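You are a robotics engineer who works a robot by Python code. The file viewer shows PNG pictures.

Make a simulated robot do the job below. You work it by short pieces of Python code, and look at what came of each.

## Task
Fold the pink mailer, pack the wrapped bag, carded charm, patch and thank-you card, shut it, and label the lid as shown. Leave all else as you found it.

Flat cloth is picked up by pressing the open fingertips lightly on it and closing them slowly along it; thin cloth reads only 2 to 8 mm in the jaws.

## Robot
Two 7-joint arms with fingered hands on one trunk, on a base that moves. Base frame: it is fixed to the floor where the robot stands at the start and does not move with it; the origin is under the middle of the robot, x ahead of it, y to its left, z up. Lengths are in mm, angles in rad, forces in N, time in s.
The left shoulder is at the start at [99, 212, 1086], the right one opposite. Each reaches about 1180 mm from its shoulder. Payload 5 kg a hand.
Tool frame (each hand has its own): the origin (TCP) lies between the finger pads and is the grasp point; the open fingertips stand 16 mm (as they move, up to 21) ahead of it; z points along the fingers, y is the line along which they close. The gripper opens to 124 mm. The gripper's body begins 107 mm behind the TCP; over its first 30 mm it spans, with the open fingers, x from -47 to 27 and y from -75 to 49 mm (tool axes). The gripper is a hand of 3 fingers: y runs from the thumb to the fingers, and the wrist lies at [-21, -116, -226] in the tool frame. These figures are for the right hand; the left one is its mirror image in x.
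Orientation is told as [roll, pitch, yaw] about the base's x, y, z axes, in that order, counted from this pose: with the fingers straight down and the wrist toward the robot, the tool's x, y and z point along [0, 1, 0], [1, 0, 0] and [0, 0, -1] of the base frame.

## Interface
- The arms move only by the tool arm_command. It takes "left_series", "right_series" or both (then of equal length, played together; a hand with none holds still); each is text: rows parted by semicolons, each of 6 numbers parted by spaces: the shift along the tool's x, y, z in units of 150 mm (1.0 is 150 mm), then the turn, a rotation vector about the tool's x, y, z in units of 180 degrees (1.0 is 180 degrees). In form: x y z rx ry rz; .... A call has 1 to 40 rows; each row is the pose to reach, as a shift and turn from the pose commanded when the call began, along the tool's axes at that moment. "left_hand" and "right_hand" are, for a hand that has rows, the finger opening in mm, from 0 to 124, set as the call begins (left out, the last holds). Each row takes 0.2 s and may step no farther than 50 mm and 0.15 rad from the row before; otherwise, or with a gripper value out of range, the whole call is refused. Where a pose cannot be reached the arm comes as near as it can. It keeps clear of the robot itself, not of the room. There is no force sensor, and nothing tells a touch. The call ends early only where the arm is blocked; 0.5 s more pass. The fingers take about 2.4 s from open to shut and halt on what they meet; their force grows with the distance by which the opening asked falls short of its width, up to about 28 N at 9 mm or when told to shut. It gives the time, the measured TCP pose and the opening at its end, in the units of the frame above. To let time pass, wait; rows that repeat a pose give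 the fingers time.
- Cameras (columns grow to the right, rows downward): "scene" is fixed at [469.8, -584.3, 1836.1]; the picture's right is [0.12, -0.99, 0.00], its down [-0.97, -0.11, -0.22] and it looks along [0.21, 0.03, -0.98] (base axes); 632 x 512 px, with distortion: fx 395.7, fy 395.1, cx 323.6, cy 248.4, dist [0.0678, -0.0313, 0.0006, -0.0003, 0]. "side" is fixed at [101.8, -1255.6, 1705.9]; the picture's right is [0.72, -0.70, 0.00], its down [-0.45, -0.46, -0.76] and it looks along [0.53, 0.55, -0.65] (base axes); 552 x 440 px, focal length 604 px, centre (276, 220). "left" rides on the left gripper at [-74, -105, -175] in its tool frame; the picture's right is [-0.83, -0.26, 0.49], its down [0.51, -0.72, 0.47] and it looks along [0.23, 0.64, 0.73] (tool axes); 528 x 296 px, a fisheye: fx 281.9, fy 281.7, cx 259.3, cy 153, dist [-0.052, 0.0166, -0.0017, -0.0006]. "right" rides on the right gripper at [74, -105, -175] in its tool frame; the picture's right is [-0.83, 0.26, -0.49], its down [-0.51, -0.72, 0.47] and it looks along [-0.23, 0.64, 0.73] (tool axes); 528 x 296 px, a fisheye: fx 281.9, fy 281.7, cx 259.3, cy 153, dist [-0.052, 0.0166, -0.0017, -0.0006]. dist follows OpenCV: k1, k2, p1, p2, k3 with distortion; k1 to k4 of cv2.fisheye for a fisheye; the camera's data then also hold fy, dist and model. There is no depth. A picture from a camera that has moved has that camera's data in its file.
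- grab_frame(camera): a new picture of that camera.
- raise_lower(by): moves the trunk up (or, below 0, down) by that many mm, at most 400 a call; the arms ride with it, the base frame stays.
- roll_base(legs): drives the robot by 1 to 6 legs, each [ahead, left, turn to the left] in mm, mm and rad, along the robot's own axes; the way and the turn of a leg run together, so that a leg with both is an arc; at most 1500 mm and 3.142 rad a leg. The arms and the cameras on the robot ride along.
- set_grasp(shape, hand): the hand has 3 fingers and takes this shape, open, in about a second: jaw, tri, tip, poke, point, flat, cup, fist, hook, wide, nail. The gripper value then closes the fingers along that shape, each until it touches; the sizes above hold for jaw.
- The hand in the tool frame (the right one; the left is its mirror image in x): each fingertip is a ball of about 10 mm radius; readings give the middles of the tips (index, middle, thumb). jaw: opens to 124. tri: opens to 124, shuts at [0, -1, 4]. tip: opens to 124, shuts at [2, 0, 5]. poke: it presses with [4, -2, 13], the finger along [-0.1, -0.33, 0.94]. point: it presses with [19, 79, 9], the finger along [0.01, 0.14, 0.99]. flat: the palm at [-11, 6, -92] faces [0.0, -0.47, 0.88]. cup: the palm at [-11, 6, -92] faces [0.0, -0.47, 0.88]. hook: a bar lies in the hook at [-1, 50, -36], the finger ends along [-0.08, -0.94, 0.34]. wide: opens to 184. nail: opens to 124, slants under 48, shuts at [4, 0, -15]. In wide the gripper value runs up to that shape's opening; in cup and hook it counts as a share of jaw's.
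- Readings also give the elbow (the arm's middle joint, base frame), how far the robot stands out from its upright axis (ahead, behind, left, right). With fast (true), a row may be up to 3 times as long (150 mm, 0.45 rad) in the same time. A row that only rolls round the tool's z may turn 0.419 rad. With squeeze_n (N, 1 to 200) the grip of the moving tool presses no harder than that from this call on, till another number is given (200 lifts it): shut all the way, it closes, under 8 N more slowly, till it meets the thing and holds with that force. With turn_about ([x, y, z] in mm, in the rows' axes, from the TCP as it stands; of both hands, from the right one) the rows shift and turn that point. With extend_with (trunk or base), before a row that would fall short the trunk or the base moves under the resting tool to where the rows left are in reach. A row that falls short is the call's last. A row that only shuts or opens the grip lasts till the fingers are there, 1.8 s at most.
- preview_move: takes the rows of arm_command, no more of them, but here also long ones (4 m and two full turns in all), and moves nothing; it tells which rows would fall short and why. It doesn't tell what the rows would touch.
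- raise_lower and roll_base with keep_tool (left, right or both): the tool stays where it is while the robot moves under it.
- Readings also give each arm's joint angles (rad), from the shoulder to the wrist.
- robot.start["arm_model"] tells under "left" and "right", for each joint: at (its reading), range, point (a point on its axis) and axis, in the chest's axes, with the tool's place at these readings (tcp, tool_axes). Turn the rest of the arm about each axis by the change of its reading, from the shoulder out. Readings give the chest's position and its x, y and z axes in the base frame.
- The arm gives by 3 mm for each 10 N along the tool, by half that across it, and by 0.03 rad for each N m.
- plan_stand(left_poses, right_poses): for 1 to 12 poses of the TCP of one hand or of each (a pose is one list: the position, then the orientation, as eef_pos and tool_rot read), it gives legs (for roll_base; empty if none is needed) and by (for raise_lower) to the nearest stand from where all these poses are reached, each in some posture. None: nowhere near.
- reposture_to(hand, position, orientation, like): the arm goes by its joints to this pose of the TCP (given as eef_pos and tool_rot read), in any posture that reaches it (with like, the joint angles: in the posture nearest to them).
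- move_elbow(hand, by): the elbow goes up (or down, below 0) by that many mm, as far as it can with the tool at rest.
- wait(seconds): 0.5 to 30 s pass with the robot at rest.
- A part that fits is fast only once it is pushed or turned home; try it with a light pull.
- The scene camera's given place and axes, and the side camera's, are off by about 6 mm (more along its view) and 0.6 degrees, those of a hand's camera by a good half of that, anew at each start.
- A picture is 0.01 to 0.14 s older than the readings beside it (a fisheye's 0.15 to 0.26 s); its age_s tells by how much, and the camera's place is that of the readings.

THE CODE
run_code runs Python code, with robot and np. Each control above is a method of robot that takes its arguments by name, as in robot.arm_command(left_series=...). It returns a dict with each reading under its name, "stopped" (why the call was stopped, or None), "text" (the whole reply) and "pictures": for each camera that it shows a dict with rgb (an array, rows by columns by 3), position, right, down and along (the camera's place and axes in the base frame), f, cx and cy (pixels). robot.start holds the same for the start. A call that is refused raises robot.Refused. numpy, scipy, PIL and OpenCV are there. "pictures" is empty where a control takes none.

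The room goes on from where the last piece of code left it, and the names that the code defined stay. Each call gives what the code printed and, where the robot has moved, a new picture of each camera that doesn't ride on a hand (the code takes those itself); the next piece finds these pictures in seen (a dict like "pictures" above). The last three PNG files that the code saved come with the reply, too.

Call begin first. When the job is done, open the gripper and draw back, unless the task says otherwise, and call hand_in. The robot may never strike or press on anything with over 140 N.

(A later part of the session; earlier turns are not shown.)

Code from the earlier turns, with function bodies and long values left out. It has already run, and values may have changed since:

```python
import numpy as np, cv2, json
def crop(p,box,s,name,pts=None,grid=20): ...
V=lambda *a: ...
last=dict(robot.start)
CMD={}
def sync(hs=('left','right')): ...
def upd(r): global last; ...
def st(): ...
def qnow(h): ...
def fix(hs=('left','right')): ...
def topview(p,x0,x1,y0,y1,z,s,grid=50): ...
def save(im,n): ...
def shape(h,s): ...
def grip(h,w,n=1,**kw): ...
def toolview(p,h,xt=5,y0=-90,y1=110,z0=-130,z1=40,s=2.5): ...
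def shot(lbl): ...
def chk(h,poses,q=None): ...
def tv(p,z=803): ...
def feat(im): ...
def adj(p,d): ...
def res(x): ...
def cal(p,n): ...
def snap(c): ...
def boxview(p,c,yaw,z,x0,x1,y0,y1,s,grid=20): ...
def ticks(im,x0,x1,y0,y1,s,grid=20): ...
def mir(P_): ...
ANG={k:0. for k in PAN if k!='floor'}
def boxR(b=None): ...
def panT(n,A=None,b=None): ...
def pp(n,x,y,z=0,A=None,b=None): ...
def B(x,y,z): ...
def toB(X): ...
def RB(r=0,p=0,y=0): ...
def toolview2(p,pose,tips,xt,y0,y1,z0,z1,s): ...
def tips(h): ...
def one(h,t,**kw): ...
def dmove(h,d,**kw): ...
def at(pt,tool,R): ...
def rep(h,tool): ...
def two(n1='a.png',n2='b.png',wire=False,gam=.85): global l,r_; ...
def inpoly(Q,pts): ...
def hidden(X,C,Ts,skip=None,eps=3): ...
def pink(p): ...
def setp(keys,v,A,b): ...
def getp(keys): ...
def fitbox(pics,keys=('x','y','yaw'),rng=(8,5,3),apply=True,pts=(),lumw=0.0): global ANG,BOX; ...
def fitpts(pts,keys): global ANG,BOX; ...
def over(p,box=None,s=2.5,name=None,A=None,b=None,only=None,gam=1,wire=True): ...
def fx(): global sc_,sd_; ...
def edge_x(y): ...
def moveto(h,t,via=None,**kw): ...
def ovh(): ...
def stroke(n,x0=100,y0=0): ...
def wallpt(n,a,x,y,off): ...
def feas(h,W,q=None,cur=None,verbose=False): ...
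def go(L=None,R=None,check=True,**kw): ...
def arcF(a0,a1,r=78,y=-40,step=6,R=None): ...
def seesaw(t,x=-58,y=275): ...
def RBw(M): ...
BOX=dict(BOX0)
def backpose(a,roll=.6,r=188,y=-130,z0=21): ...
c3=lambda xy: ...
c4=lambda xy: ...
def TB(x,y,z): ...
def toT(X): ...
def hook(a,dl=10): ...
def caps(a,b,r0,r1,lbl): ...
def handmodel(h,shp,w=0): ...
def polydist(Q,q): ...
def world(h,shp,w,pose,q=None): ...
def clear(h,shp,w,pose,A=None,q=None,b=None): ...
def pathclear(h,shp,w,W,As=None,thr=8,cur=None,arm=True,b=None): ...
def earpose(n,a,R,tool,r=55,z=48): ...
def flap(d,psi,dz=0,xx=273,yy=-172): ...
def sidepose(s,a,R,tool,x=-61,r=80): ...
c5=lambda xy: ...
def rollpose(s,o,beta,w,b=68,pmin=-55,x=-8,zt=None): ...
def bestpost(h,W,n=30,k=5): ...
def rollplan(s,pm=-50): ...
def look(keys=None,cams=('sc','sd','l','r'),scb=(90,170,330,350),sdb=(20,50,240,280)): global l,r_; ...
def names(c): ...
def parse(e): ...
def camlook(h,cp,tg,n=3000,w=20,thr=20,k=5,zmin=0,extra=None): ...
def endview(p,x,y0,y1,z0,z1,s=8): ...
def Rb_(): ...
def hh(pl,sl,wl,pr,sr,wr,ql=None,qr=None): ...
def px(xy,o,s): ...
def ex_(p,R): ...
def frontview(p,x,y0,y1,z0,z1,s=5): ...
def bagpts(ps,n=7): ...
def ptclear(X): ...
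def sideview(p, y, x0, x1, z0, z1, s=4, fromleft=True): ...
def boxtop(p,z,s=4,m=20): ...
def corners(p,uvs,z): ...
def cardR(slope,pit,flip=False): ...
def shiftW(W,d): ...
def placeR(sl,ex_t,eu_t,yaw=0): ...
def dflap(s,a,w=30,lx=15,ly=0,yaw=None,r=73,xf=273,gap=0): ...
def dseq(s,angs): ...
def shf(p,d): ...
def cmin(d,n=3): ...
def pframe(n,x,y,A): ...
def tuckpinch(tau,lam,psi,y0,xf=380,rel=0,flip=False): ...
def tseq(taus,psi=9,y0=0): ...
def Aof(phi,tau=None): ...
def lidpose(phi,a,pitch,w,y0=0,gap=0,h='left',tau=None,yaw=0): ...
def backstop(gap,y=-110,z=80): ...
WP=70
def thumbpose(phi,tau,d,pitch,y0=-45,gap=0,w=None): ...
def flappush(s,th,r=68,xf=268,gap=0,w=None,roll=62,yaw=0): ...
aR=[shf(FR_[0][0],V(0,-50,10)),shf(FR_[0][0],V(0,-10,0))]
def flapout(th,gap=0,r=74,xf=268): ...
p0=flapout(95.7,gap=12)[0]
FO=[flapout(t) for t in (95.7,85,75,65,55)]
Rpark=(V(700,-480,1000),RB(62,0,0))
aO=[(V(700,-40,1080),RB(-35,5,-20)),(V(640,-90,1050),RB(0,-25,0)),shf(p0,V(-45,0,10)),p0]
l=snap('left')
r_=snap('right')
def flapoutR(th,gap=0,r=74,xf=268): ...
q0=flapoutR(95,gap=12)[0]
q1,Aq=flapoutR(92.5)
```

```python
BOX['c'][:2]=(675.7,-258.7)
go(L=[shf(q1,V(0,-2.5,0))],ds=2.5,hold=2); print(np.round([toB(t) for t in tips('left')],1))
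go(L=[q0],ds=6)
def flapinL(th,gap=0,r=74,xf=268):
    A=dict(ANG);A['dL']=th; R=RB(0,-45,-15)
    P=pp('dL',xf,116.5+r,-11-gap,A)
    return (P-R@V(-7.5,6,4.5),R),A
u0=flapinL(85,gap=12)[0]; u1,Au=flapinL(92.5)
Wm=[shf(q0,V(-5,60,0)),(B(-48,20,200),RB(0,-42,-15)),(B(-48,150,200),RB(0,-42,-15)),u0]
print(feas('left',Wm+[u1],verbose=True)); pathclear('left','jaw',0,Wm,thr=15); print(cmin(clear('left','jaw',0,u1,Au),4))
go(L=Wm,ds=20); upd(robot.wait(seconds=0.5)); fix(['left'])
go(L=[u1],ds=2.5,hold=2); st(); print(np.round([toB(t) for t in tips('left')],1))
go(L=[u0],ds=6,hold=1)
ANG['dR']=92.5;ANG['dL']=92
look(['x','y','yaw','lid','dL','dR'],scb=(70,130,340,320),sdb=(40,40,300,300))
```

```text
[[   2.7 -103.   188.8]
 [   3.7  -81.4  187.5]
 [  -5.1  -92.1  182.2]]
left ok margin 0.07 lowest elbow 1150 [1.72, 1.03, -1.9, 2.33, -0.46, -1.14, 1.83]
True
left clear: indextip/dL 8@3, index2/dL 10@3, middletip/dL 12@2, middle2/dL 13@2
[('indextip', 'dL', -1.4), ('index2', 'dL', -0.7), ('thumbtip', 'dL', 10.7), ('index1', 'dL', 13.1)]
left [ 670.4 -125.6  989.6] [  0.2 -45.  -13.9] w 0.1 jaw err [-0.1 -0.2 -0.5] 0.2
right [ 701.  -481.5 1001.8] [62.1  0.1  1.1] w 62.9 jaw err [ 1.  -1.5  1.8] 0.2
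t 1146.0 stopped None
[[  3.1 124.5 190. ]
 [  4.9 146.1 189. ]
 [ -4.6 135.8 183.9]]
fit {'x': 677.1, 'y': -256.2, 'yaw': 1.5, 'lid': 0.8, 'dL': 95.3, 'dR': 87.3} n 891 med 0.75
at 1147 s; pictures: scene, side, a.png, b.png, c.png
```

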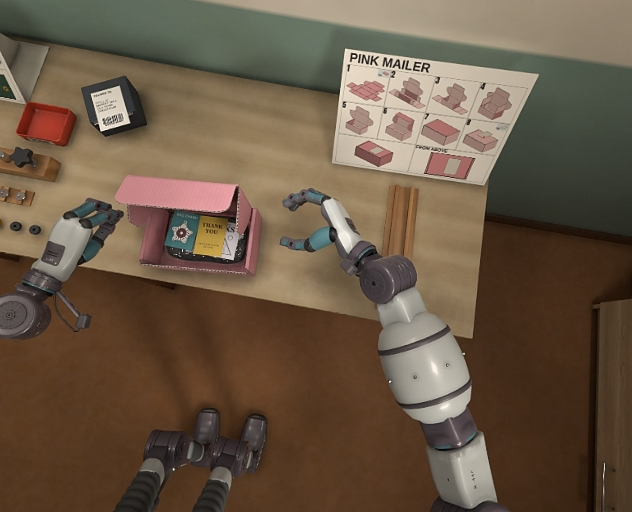

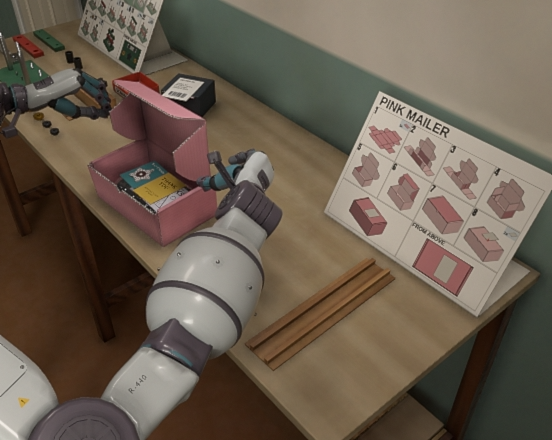

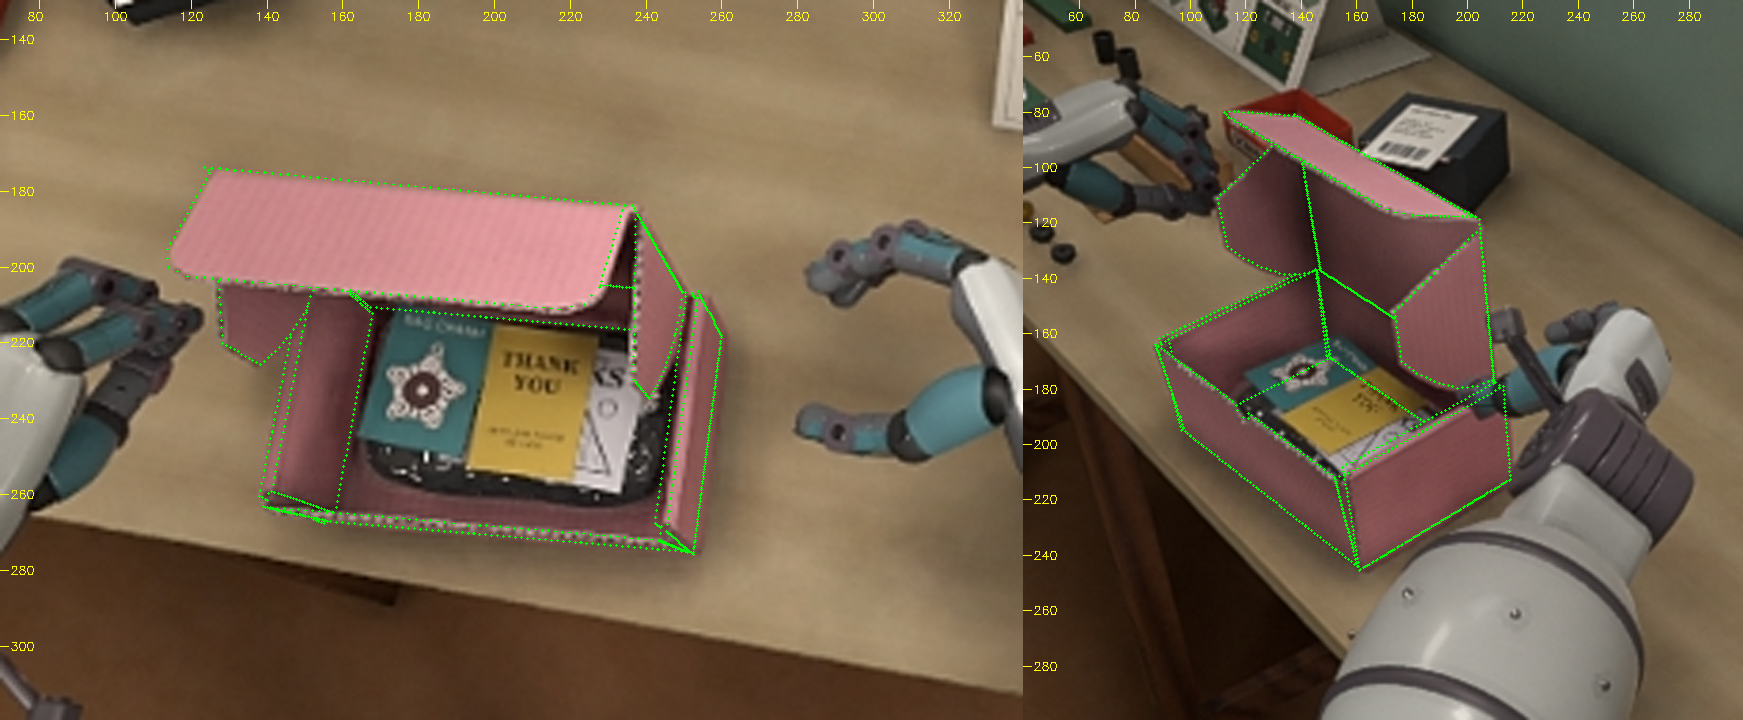

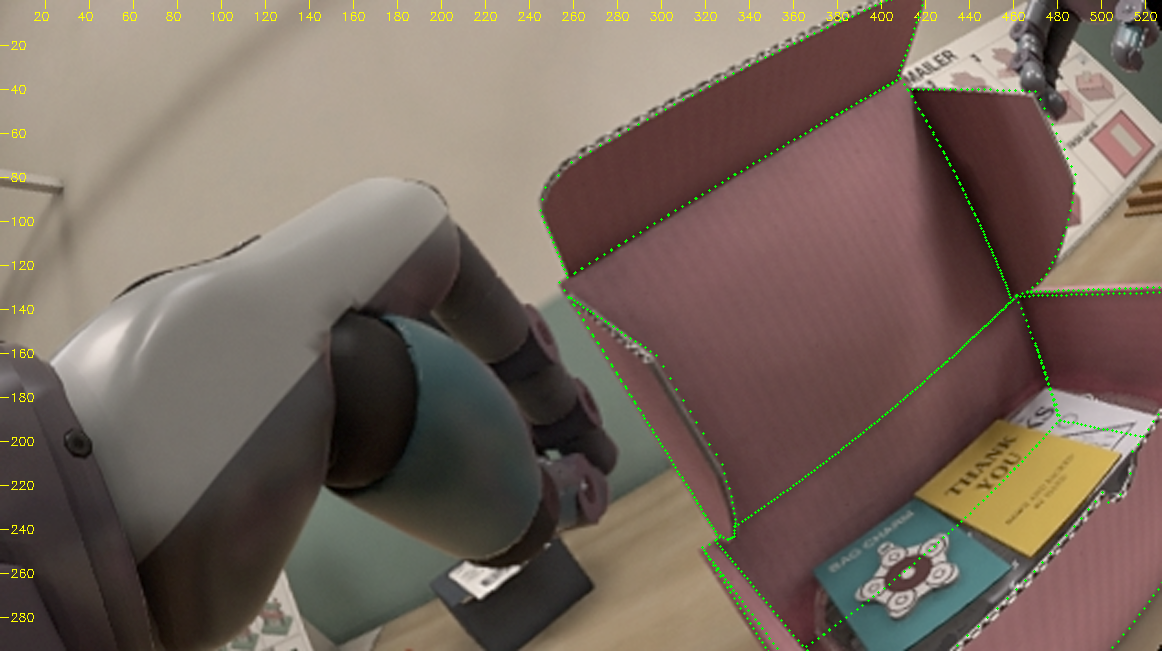

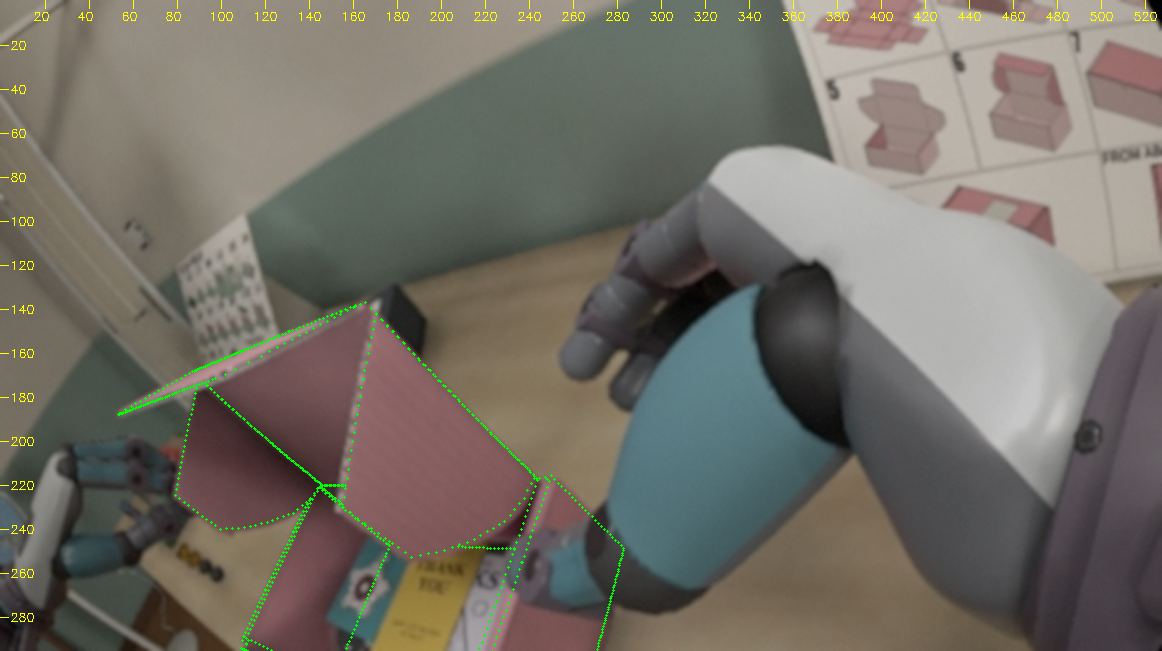

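```python
BOX['c'][:2]=(675.7,-258.5);BOX['yaw']=1.1;ANG.update(lid=0.4,dL=93,dR=90)
old=sc_
v0=flappush('R',90,70,gap=10)[0]; v1=flappush('R',92.7,70)[0]
go(R=[v0],ds=15); upd(robot.wait(seconds=0.5)); fix(['right'])
go(R=[v1],ds=2,hold=2); print(np.round([toB(t) for t in tips('right')],1), np.round(toB(pp('dR',268,-186.5,-11,dict(ANG,dR=92.7))),1))
go(R=[v0,shf(v0,V(0,-50,0))],ds=8,hold=1)
fx(); ANG['dR']=92
fitbox([sc_],['x','y','yaw','lid','dL','dR'],apply=False); fitbox([sc_,sd_],['x','y','yaw','lid','dL','dR'],apply=False)
over(sc_,(105,170,275,285),8,'a.png')
crop(old,(220,175,265,245),12,'b.png'); crop(sc_,(220,175,265,245),12,'c.png')
```

```text
[[  89.  -117.   197. ]
 [  88.6 -128.5  174.8]
 [   6.2 -123.1  190.1]] [   7.1 -124.2  191.5]
fit {'x': 682.2, 'y': -257.7, 'yaw': 0.4, 'lid': 2.7, 'dL': 93.0, 'dR': 92.9} n 304 med 0.74
fit {'x': 676.5, 'y': -259.1, 'yaw': 0.9, 'lid': 0.6, 'dL': 93.4, 'dR': 92.6} n 567 med 0.75
at 1154 s; pictures: scene, side, a.png, b.png, c.png
```

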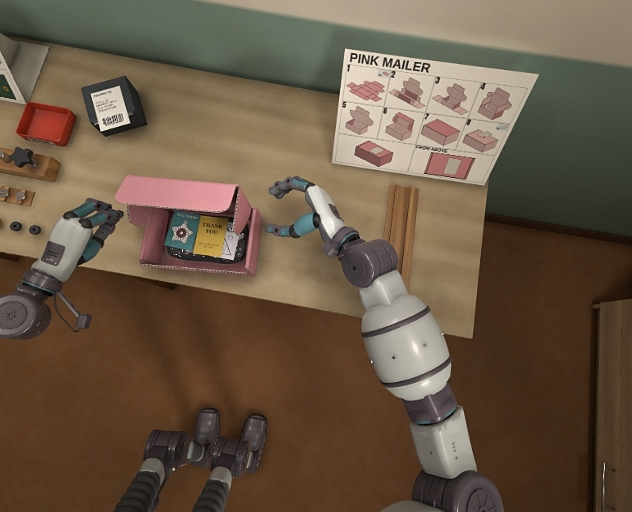

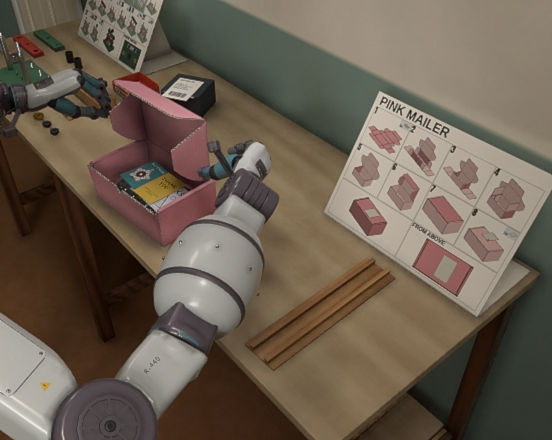

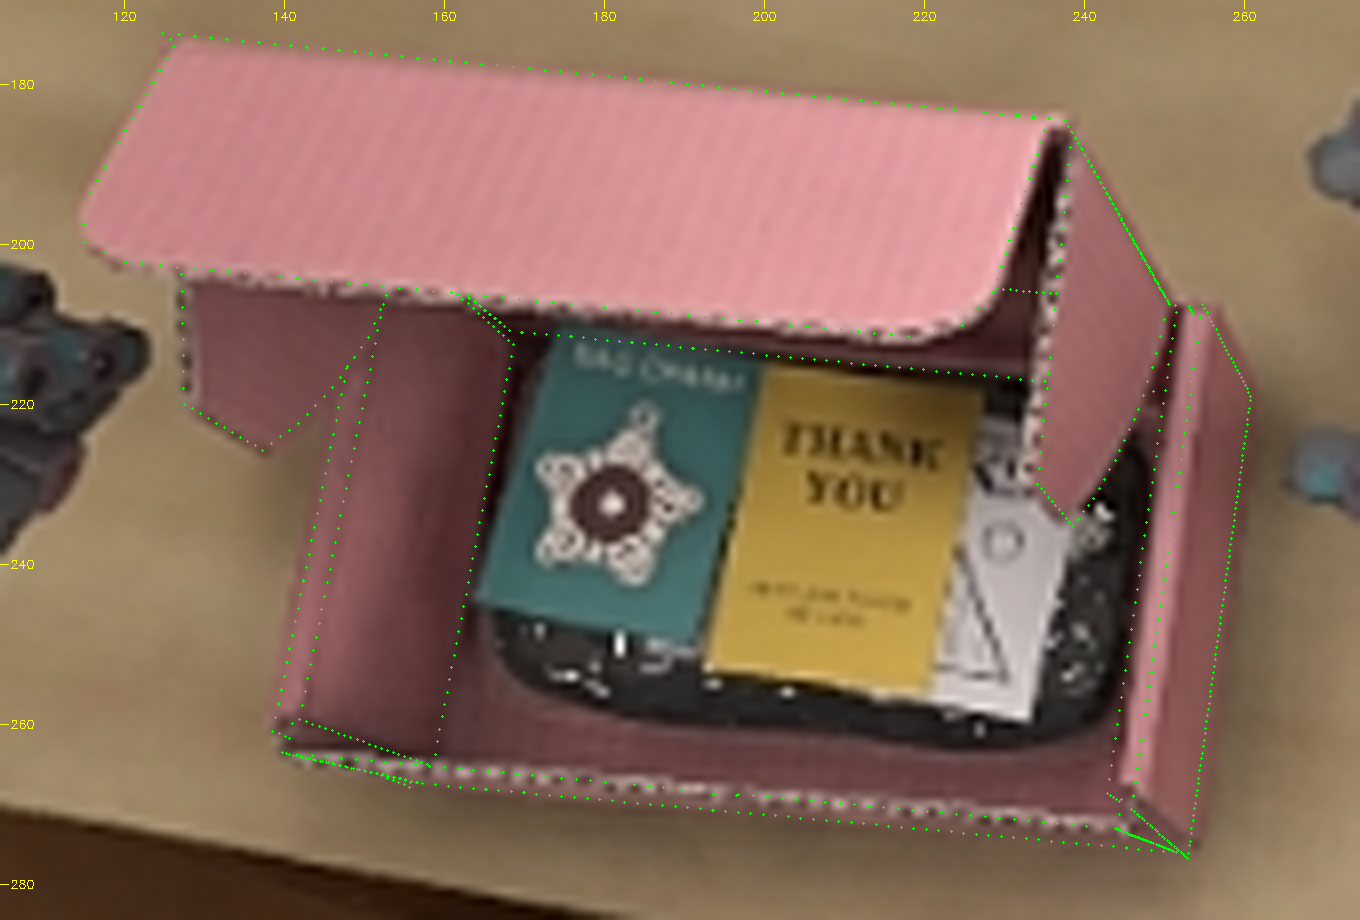

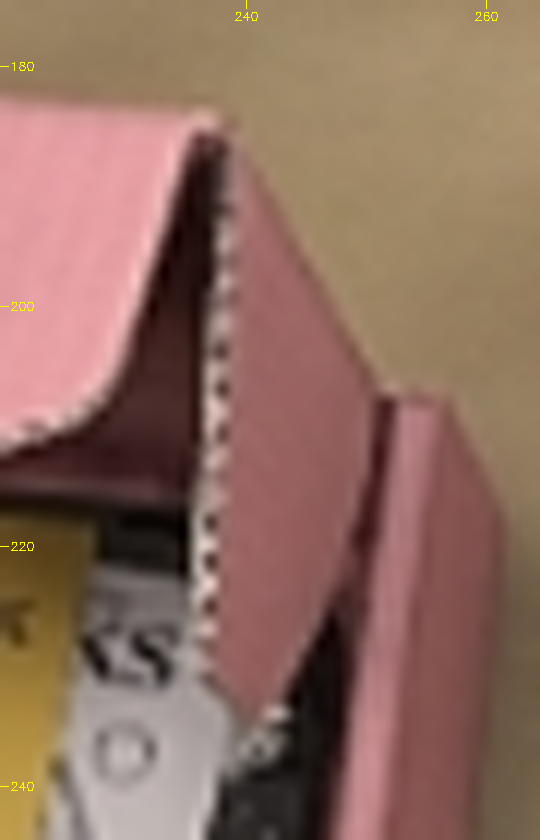

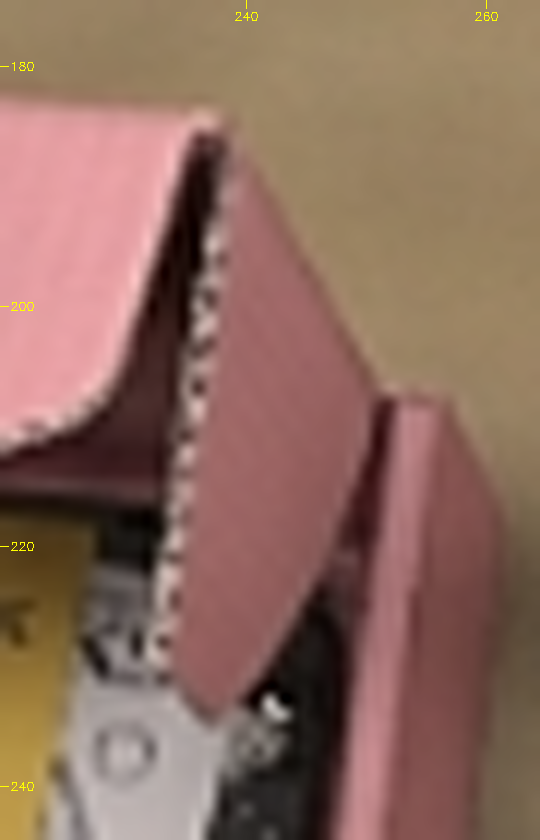

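```python
BOX['c'][:2]=(676.2,-258.9);BOX['yaw']=1.0;ANG.update(B=89.8,lid=0.4,dL=93.2,dR=93.5,tuck=64.5)
go(R=[(V(680,-520,960),RB(65,0,0))]); shape('right','wide'); grip('right',184,n=1); sync(['right'])
Wb=[shf(backstop(20),V(0,-40,10)),backstop(12),backstop(2)]
go(R=Wb[:2],ds=15); upd(robot.wait(seconds=0.5)); fix(['right']); go(R=Wb[2:],ds=4,hold=1)
print(np.round([toB(t) for t in tips('right')],1))
PATH=[(89.7,64.5,55,5),(85,70,54,4),(80,74,54,3),(75,77,53,2),(70,79,53,1),(65,80,52,0),(60,81,52,-2),(55,82,51,-4),(50,84,51,-6),(45,88,50,-9),(41,95,49,-12),(37,101,48,-14),(33,102,47,-16),(29,102,47,-18),(25,102,46,-20)]
C2=[thumbpose(*p) for p in PATH]; st0=thumbpose(*PATH[0],gap=12)[0]
Wl=[(B(-20,180,260),RB(0,-30,-15)),(B(30,120,370),RB(0,-5,-10)),shf(st0,V(0,0,45))]
print(feas('left',Wl+[st0]+[c[0] for c in C2],verbose=True)); pathclear('left','jaw',70,Wl,thr=15)
go(L=Wl[:1]); go(L=Wl[1:],lh=WP); upd(robot.wait(seconds=0.5)); fix(['left'])
go(L=[st0],ds=12)
go(L=[c[0] for c in C2[:6]],ds=5,da=0.05,hold=2)
st(); print(last['left_fingertips'])
ANG.update(C2[5][1])
look(['x','y','yaw','B','lid','tuck','dL','dR'],scb=(110,130,340,320),sdb=(60,50,300,300))
```

```text
[[  92.5 -110.1   79.2]
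 [  95.8 -118.3   56.5]
 [ -98.7 -184.    72.9]]
left ok margin 0.09 lowest elbow 1252 [2.04, 0.37, -2.08, 2.18, 0.41, -1.56, 2.1]
True
left clear: 
left [ 683.  -303.6 1036.2] [0.  0.2 1. ] w 70.0 jaw err [-0.7  0.2  0.2] 0.2
right [ 669.6 -390.2  864.3] [65.   0.1 21. ] w 184.0 wide err [-0.4  1.3  0.7] 0.1
t 1173.0 stopped None
[[-9.6, 45.5, 4.9], [15.4, 44.6, 5.1], [-0.1, -46.2, 2.7]]
fit {'x': 675.1, 'y': -260.7, 'yaw': 1.3, 'B': 89.7, 'lid': 25.7, 'tuck': 80.1, 'dL': 109.3, 'dR': 94.8} n 613 med 0.6
at 1173 s; pictures: scene, side, a.png, b.png, c.png
```

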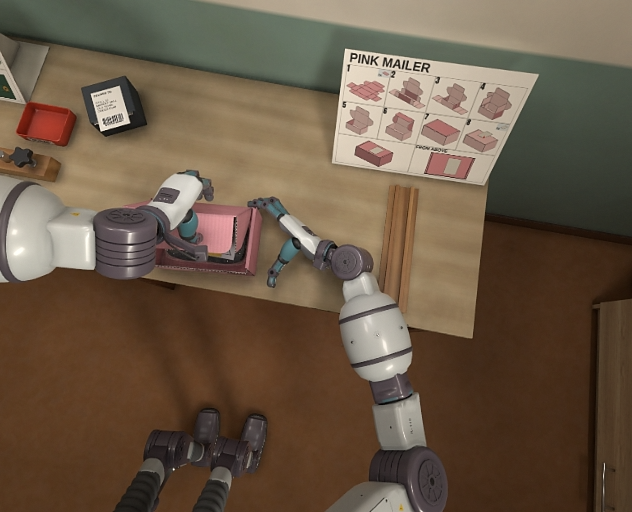

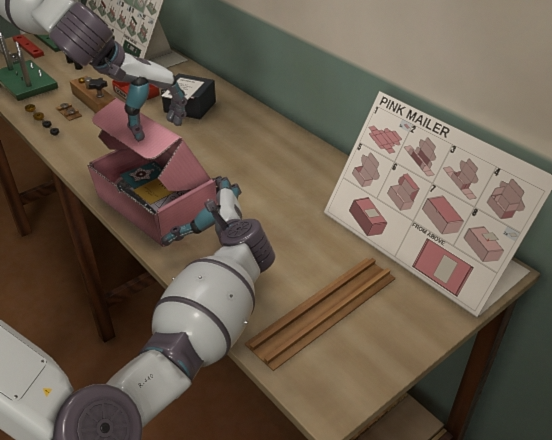

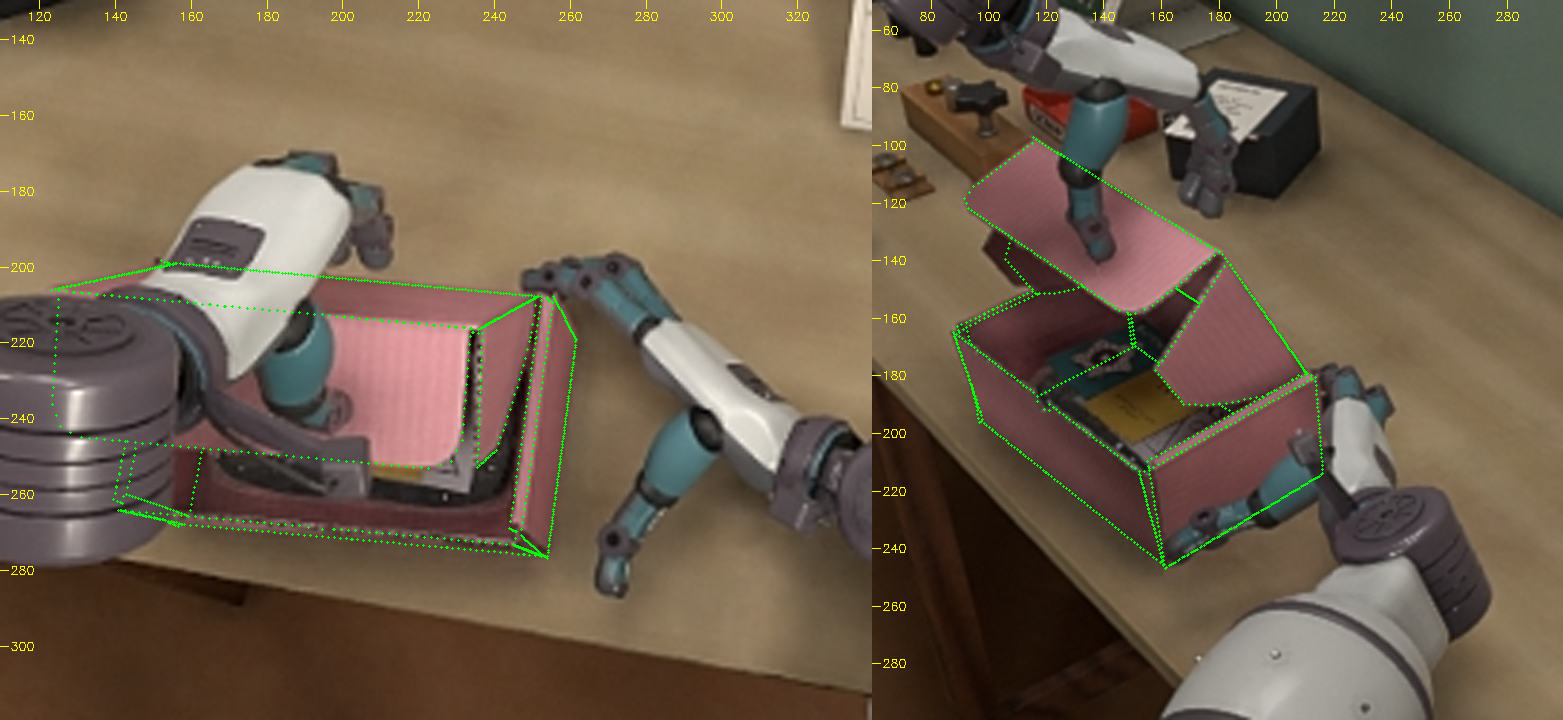

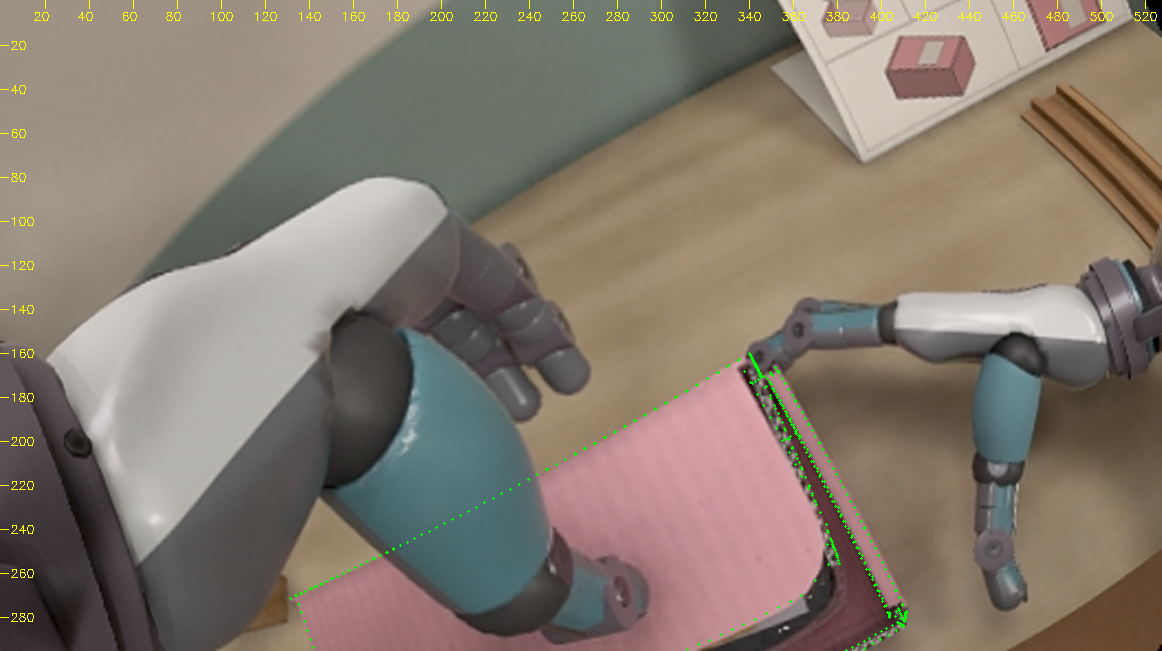

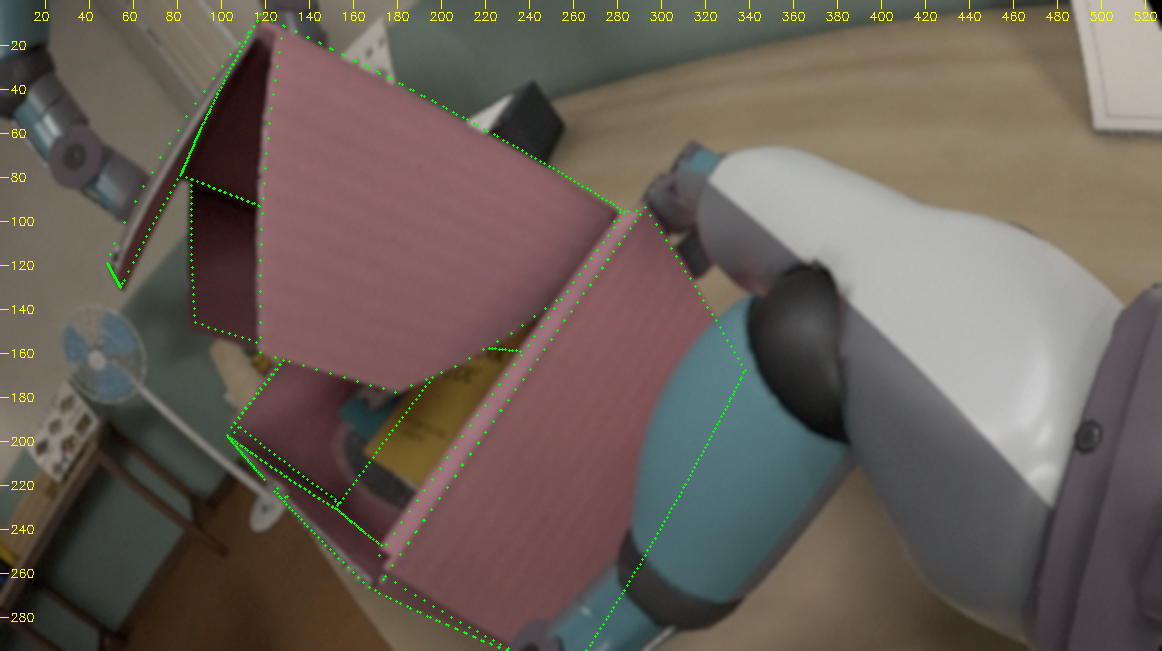

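```python
ANG['dL']=93.2;ANG['dR']=93.5
go(L=[c[0] for c in C2[6:12]],ds=4,da=0.05,hold=2)
st(); print(last['left_fingertips'],last['right_fingertips'])
ANG['lid']=C2[11][1]['lid'];ANG['tuck']=101
look(['x','y','yaw','B','F','lid','tuck'],scb=(130,170,310,300),sdb=(70,90,250,270))
print('tip',[np.round(toB(pp('tuck',405,y,0)),1) for y in (-90,90)],'rim',np.round(toB(pp('F',-174.5,0,0)),1))
```

```text
left [ 647.7 -305.5  966.2] [  0.1 -13.6   0.9] w 70.0 jaw err [ 1.  -1.1  0.8] 0.4
right [ 668.6 -390.2  862.6] [65.   0.1 21. ] w 184.0 wide err [-1.4  1.3 -1. ] 0.1
t 1178.1 stopped None
[[-9.6, 45.5, 4.9], [15.4, 44.6, 5.1], [-0.1, -46.2, 2.7]] [[9.1, 101.9, -19.8], [-16.0, 101.7, -17.6], [0.1, -103.6, -20.0]]
fit {'x': 678.7, 'y': -260.1, 'yaw': 1.4, 'B': 89.7, 'F': 84.1, 'lid': 53.1, 'tuck': 94.9} n 616 med 0.48
tip [array([-84.9, -90. , 123. ]), array([-84.9,  90. , 123. ])] rim [-87.5  -0.   97.7]
at 1178 s; pictures: scene, side, a.png, b.png, c.png
```

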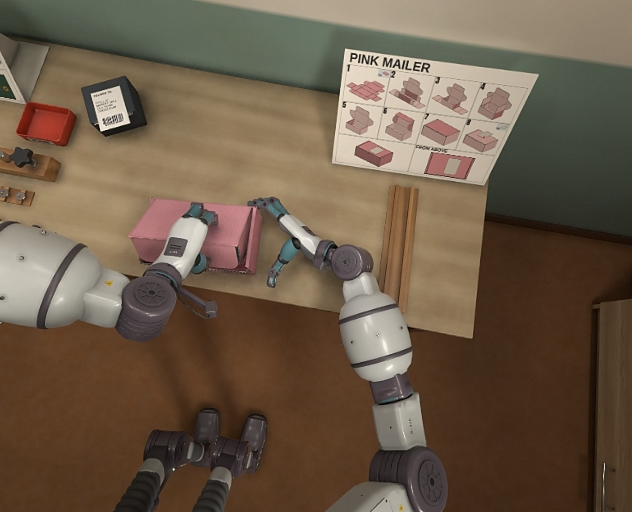

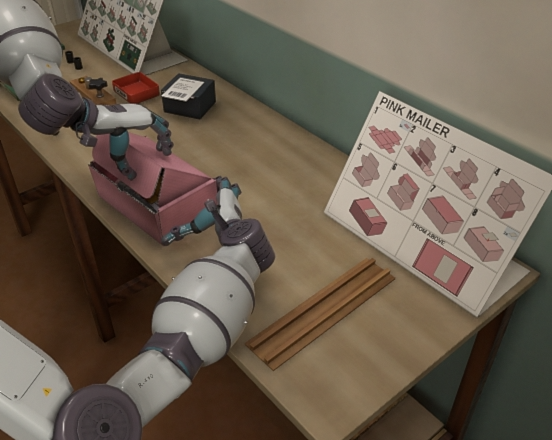

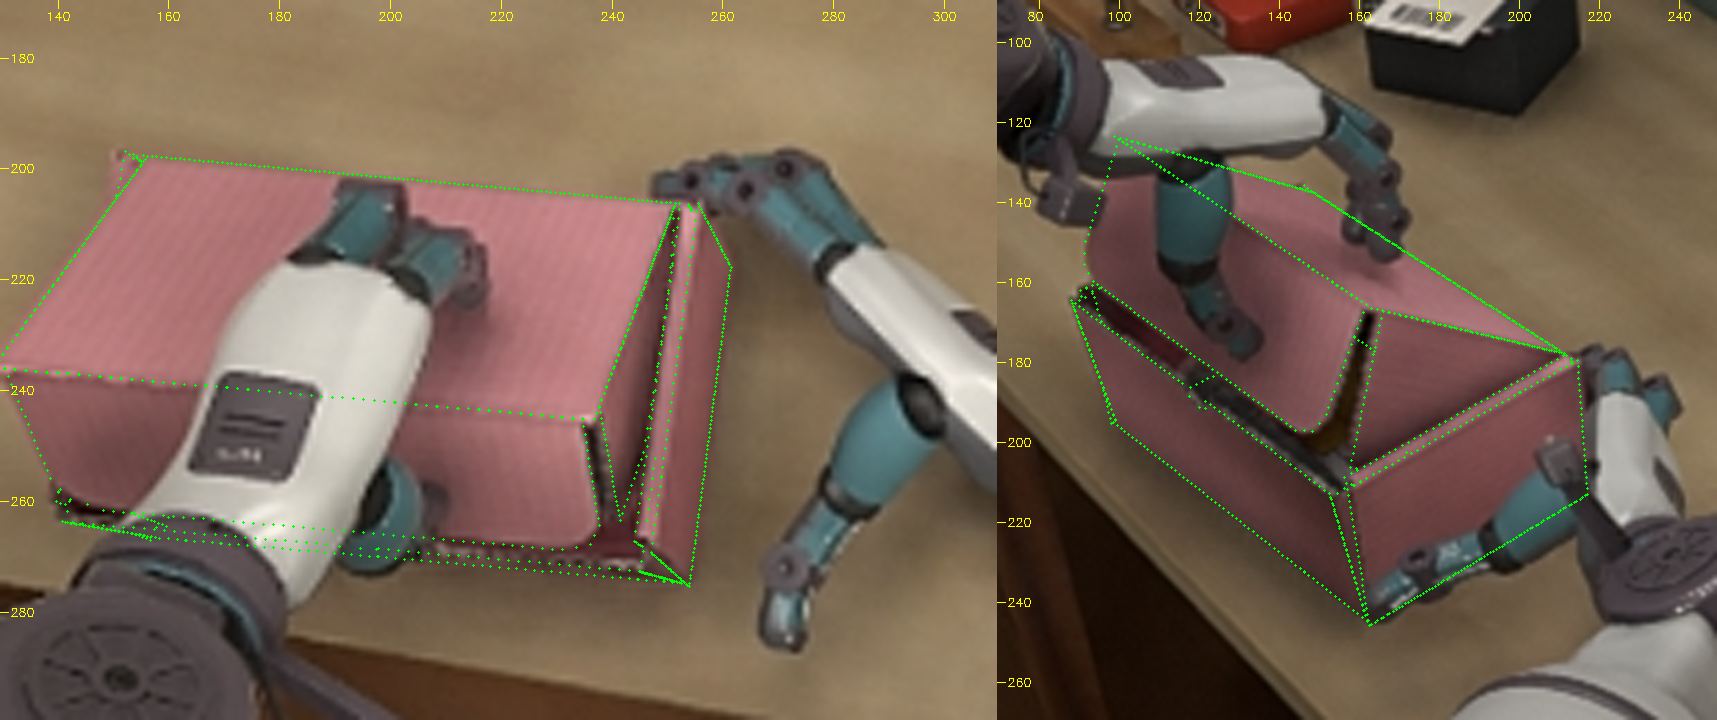

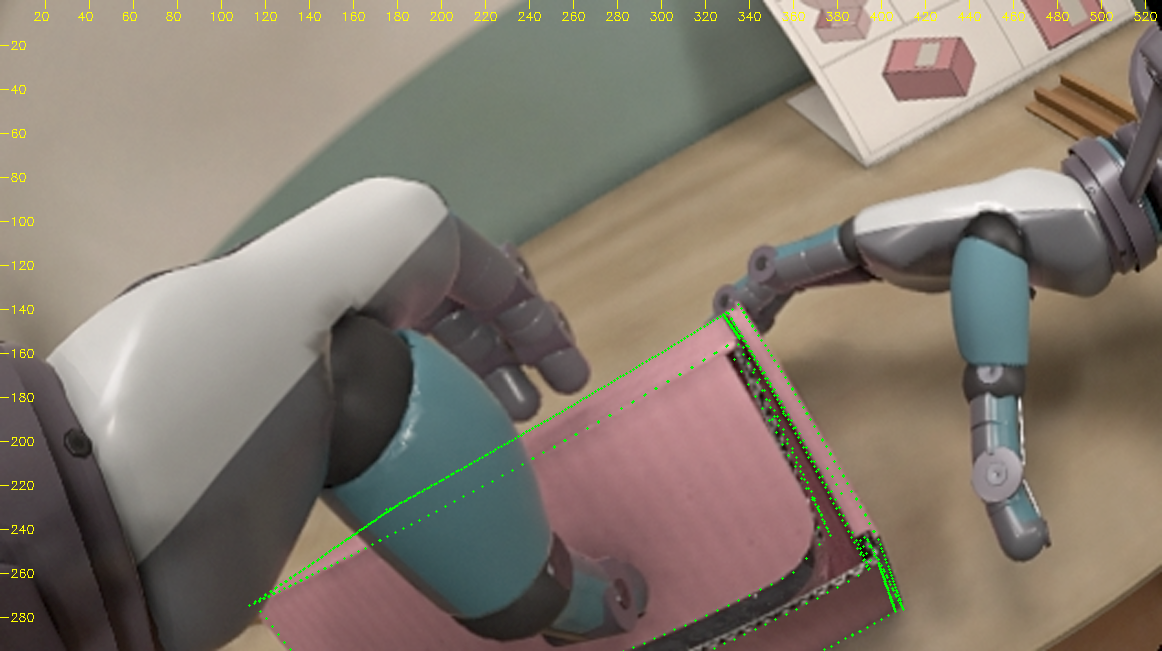

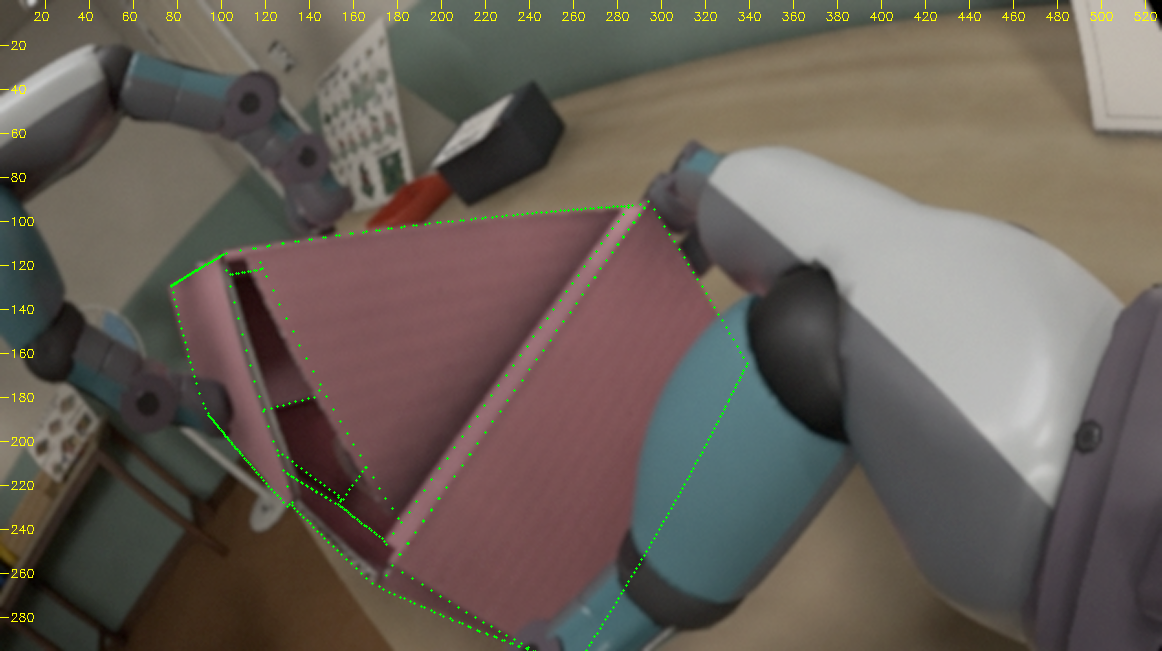

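```python
go(L=[shf(C2[11][0],V(3,0,-1)),shf(C2[12][0],V(4.5,0,-1))],ds=3,hold=2)
st(); print(last['left_fingertips'],last['right_fingertips'])
ANG['lid']=57;ANG['tuck']=101;ANG['F']=85.5
look(['x','y','yaw','B','lid','tuck'],scb=(130,170,310,300),sdb=(70,90,250,270))
print('tip',[np.round(toB(pp('tuck',405,y,0)),1) for y in (-90,90)],'rim',np.round(toB(pp('F',-174.5,0,0)),1))
crop(r_,(70,100,220,290),5.5,'c.png'); crop(l,(280,180,440,296),7,'b.png')
```

```text
left [ 647.  -304.6  956.1] [ -0.2 -15.5   1. ] w 71.8 jaw err [-1.4 -0.1  0.5] 0.5
right [ 668.7 -390.2  862.5] [64.9  0.1 21.1] w 184.0 wide err [-1.3  1.3 -1.1] 0.2
t 1179.6 stopped None
[[-9.6, 45.5, 4.9], [15.4, 44.6, 5.1], [0.1, -46.3, 3.7]] [[8.5, 100.5, -19.6], [-16.0, 101.7, -17.6], [0.1, -103.6, -20.0]]
fit {'x': 678.5, 'y': -261.3, 'yaw': 1.6, 'B': 89.4, 'lid': 57.3, 'tuck': 97.2} n 672 med 0.42
tip [array([-82.8, -90. , 110.5]), array([-82.8,  90. , 110.5])] rim [-85.1   0.   97.9]
at 1180 s; pictures: scene, side, a.png, c.png, b.png
```

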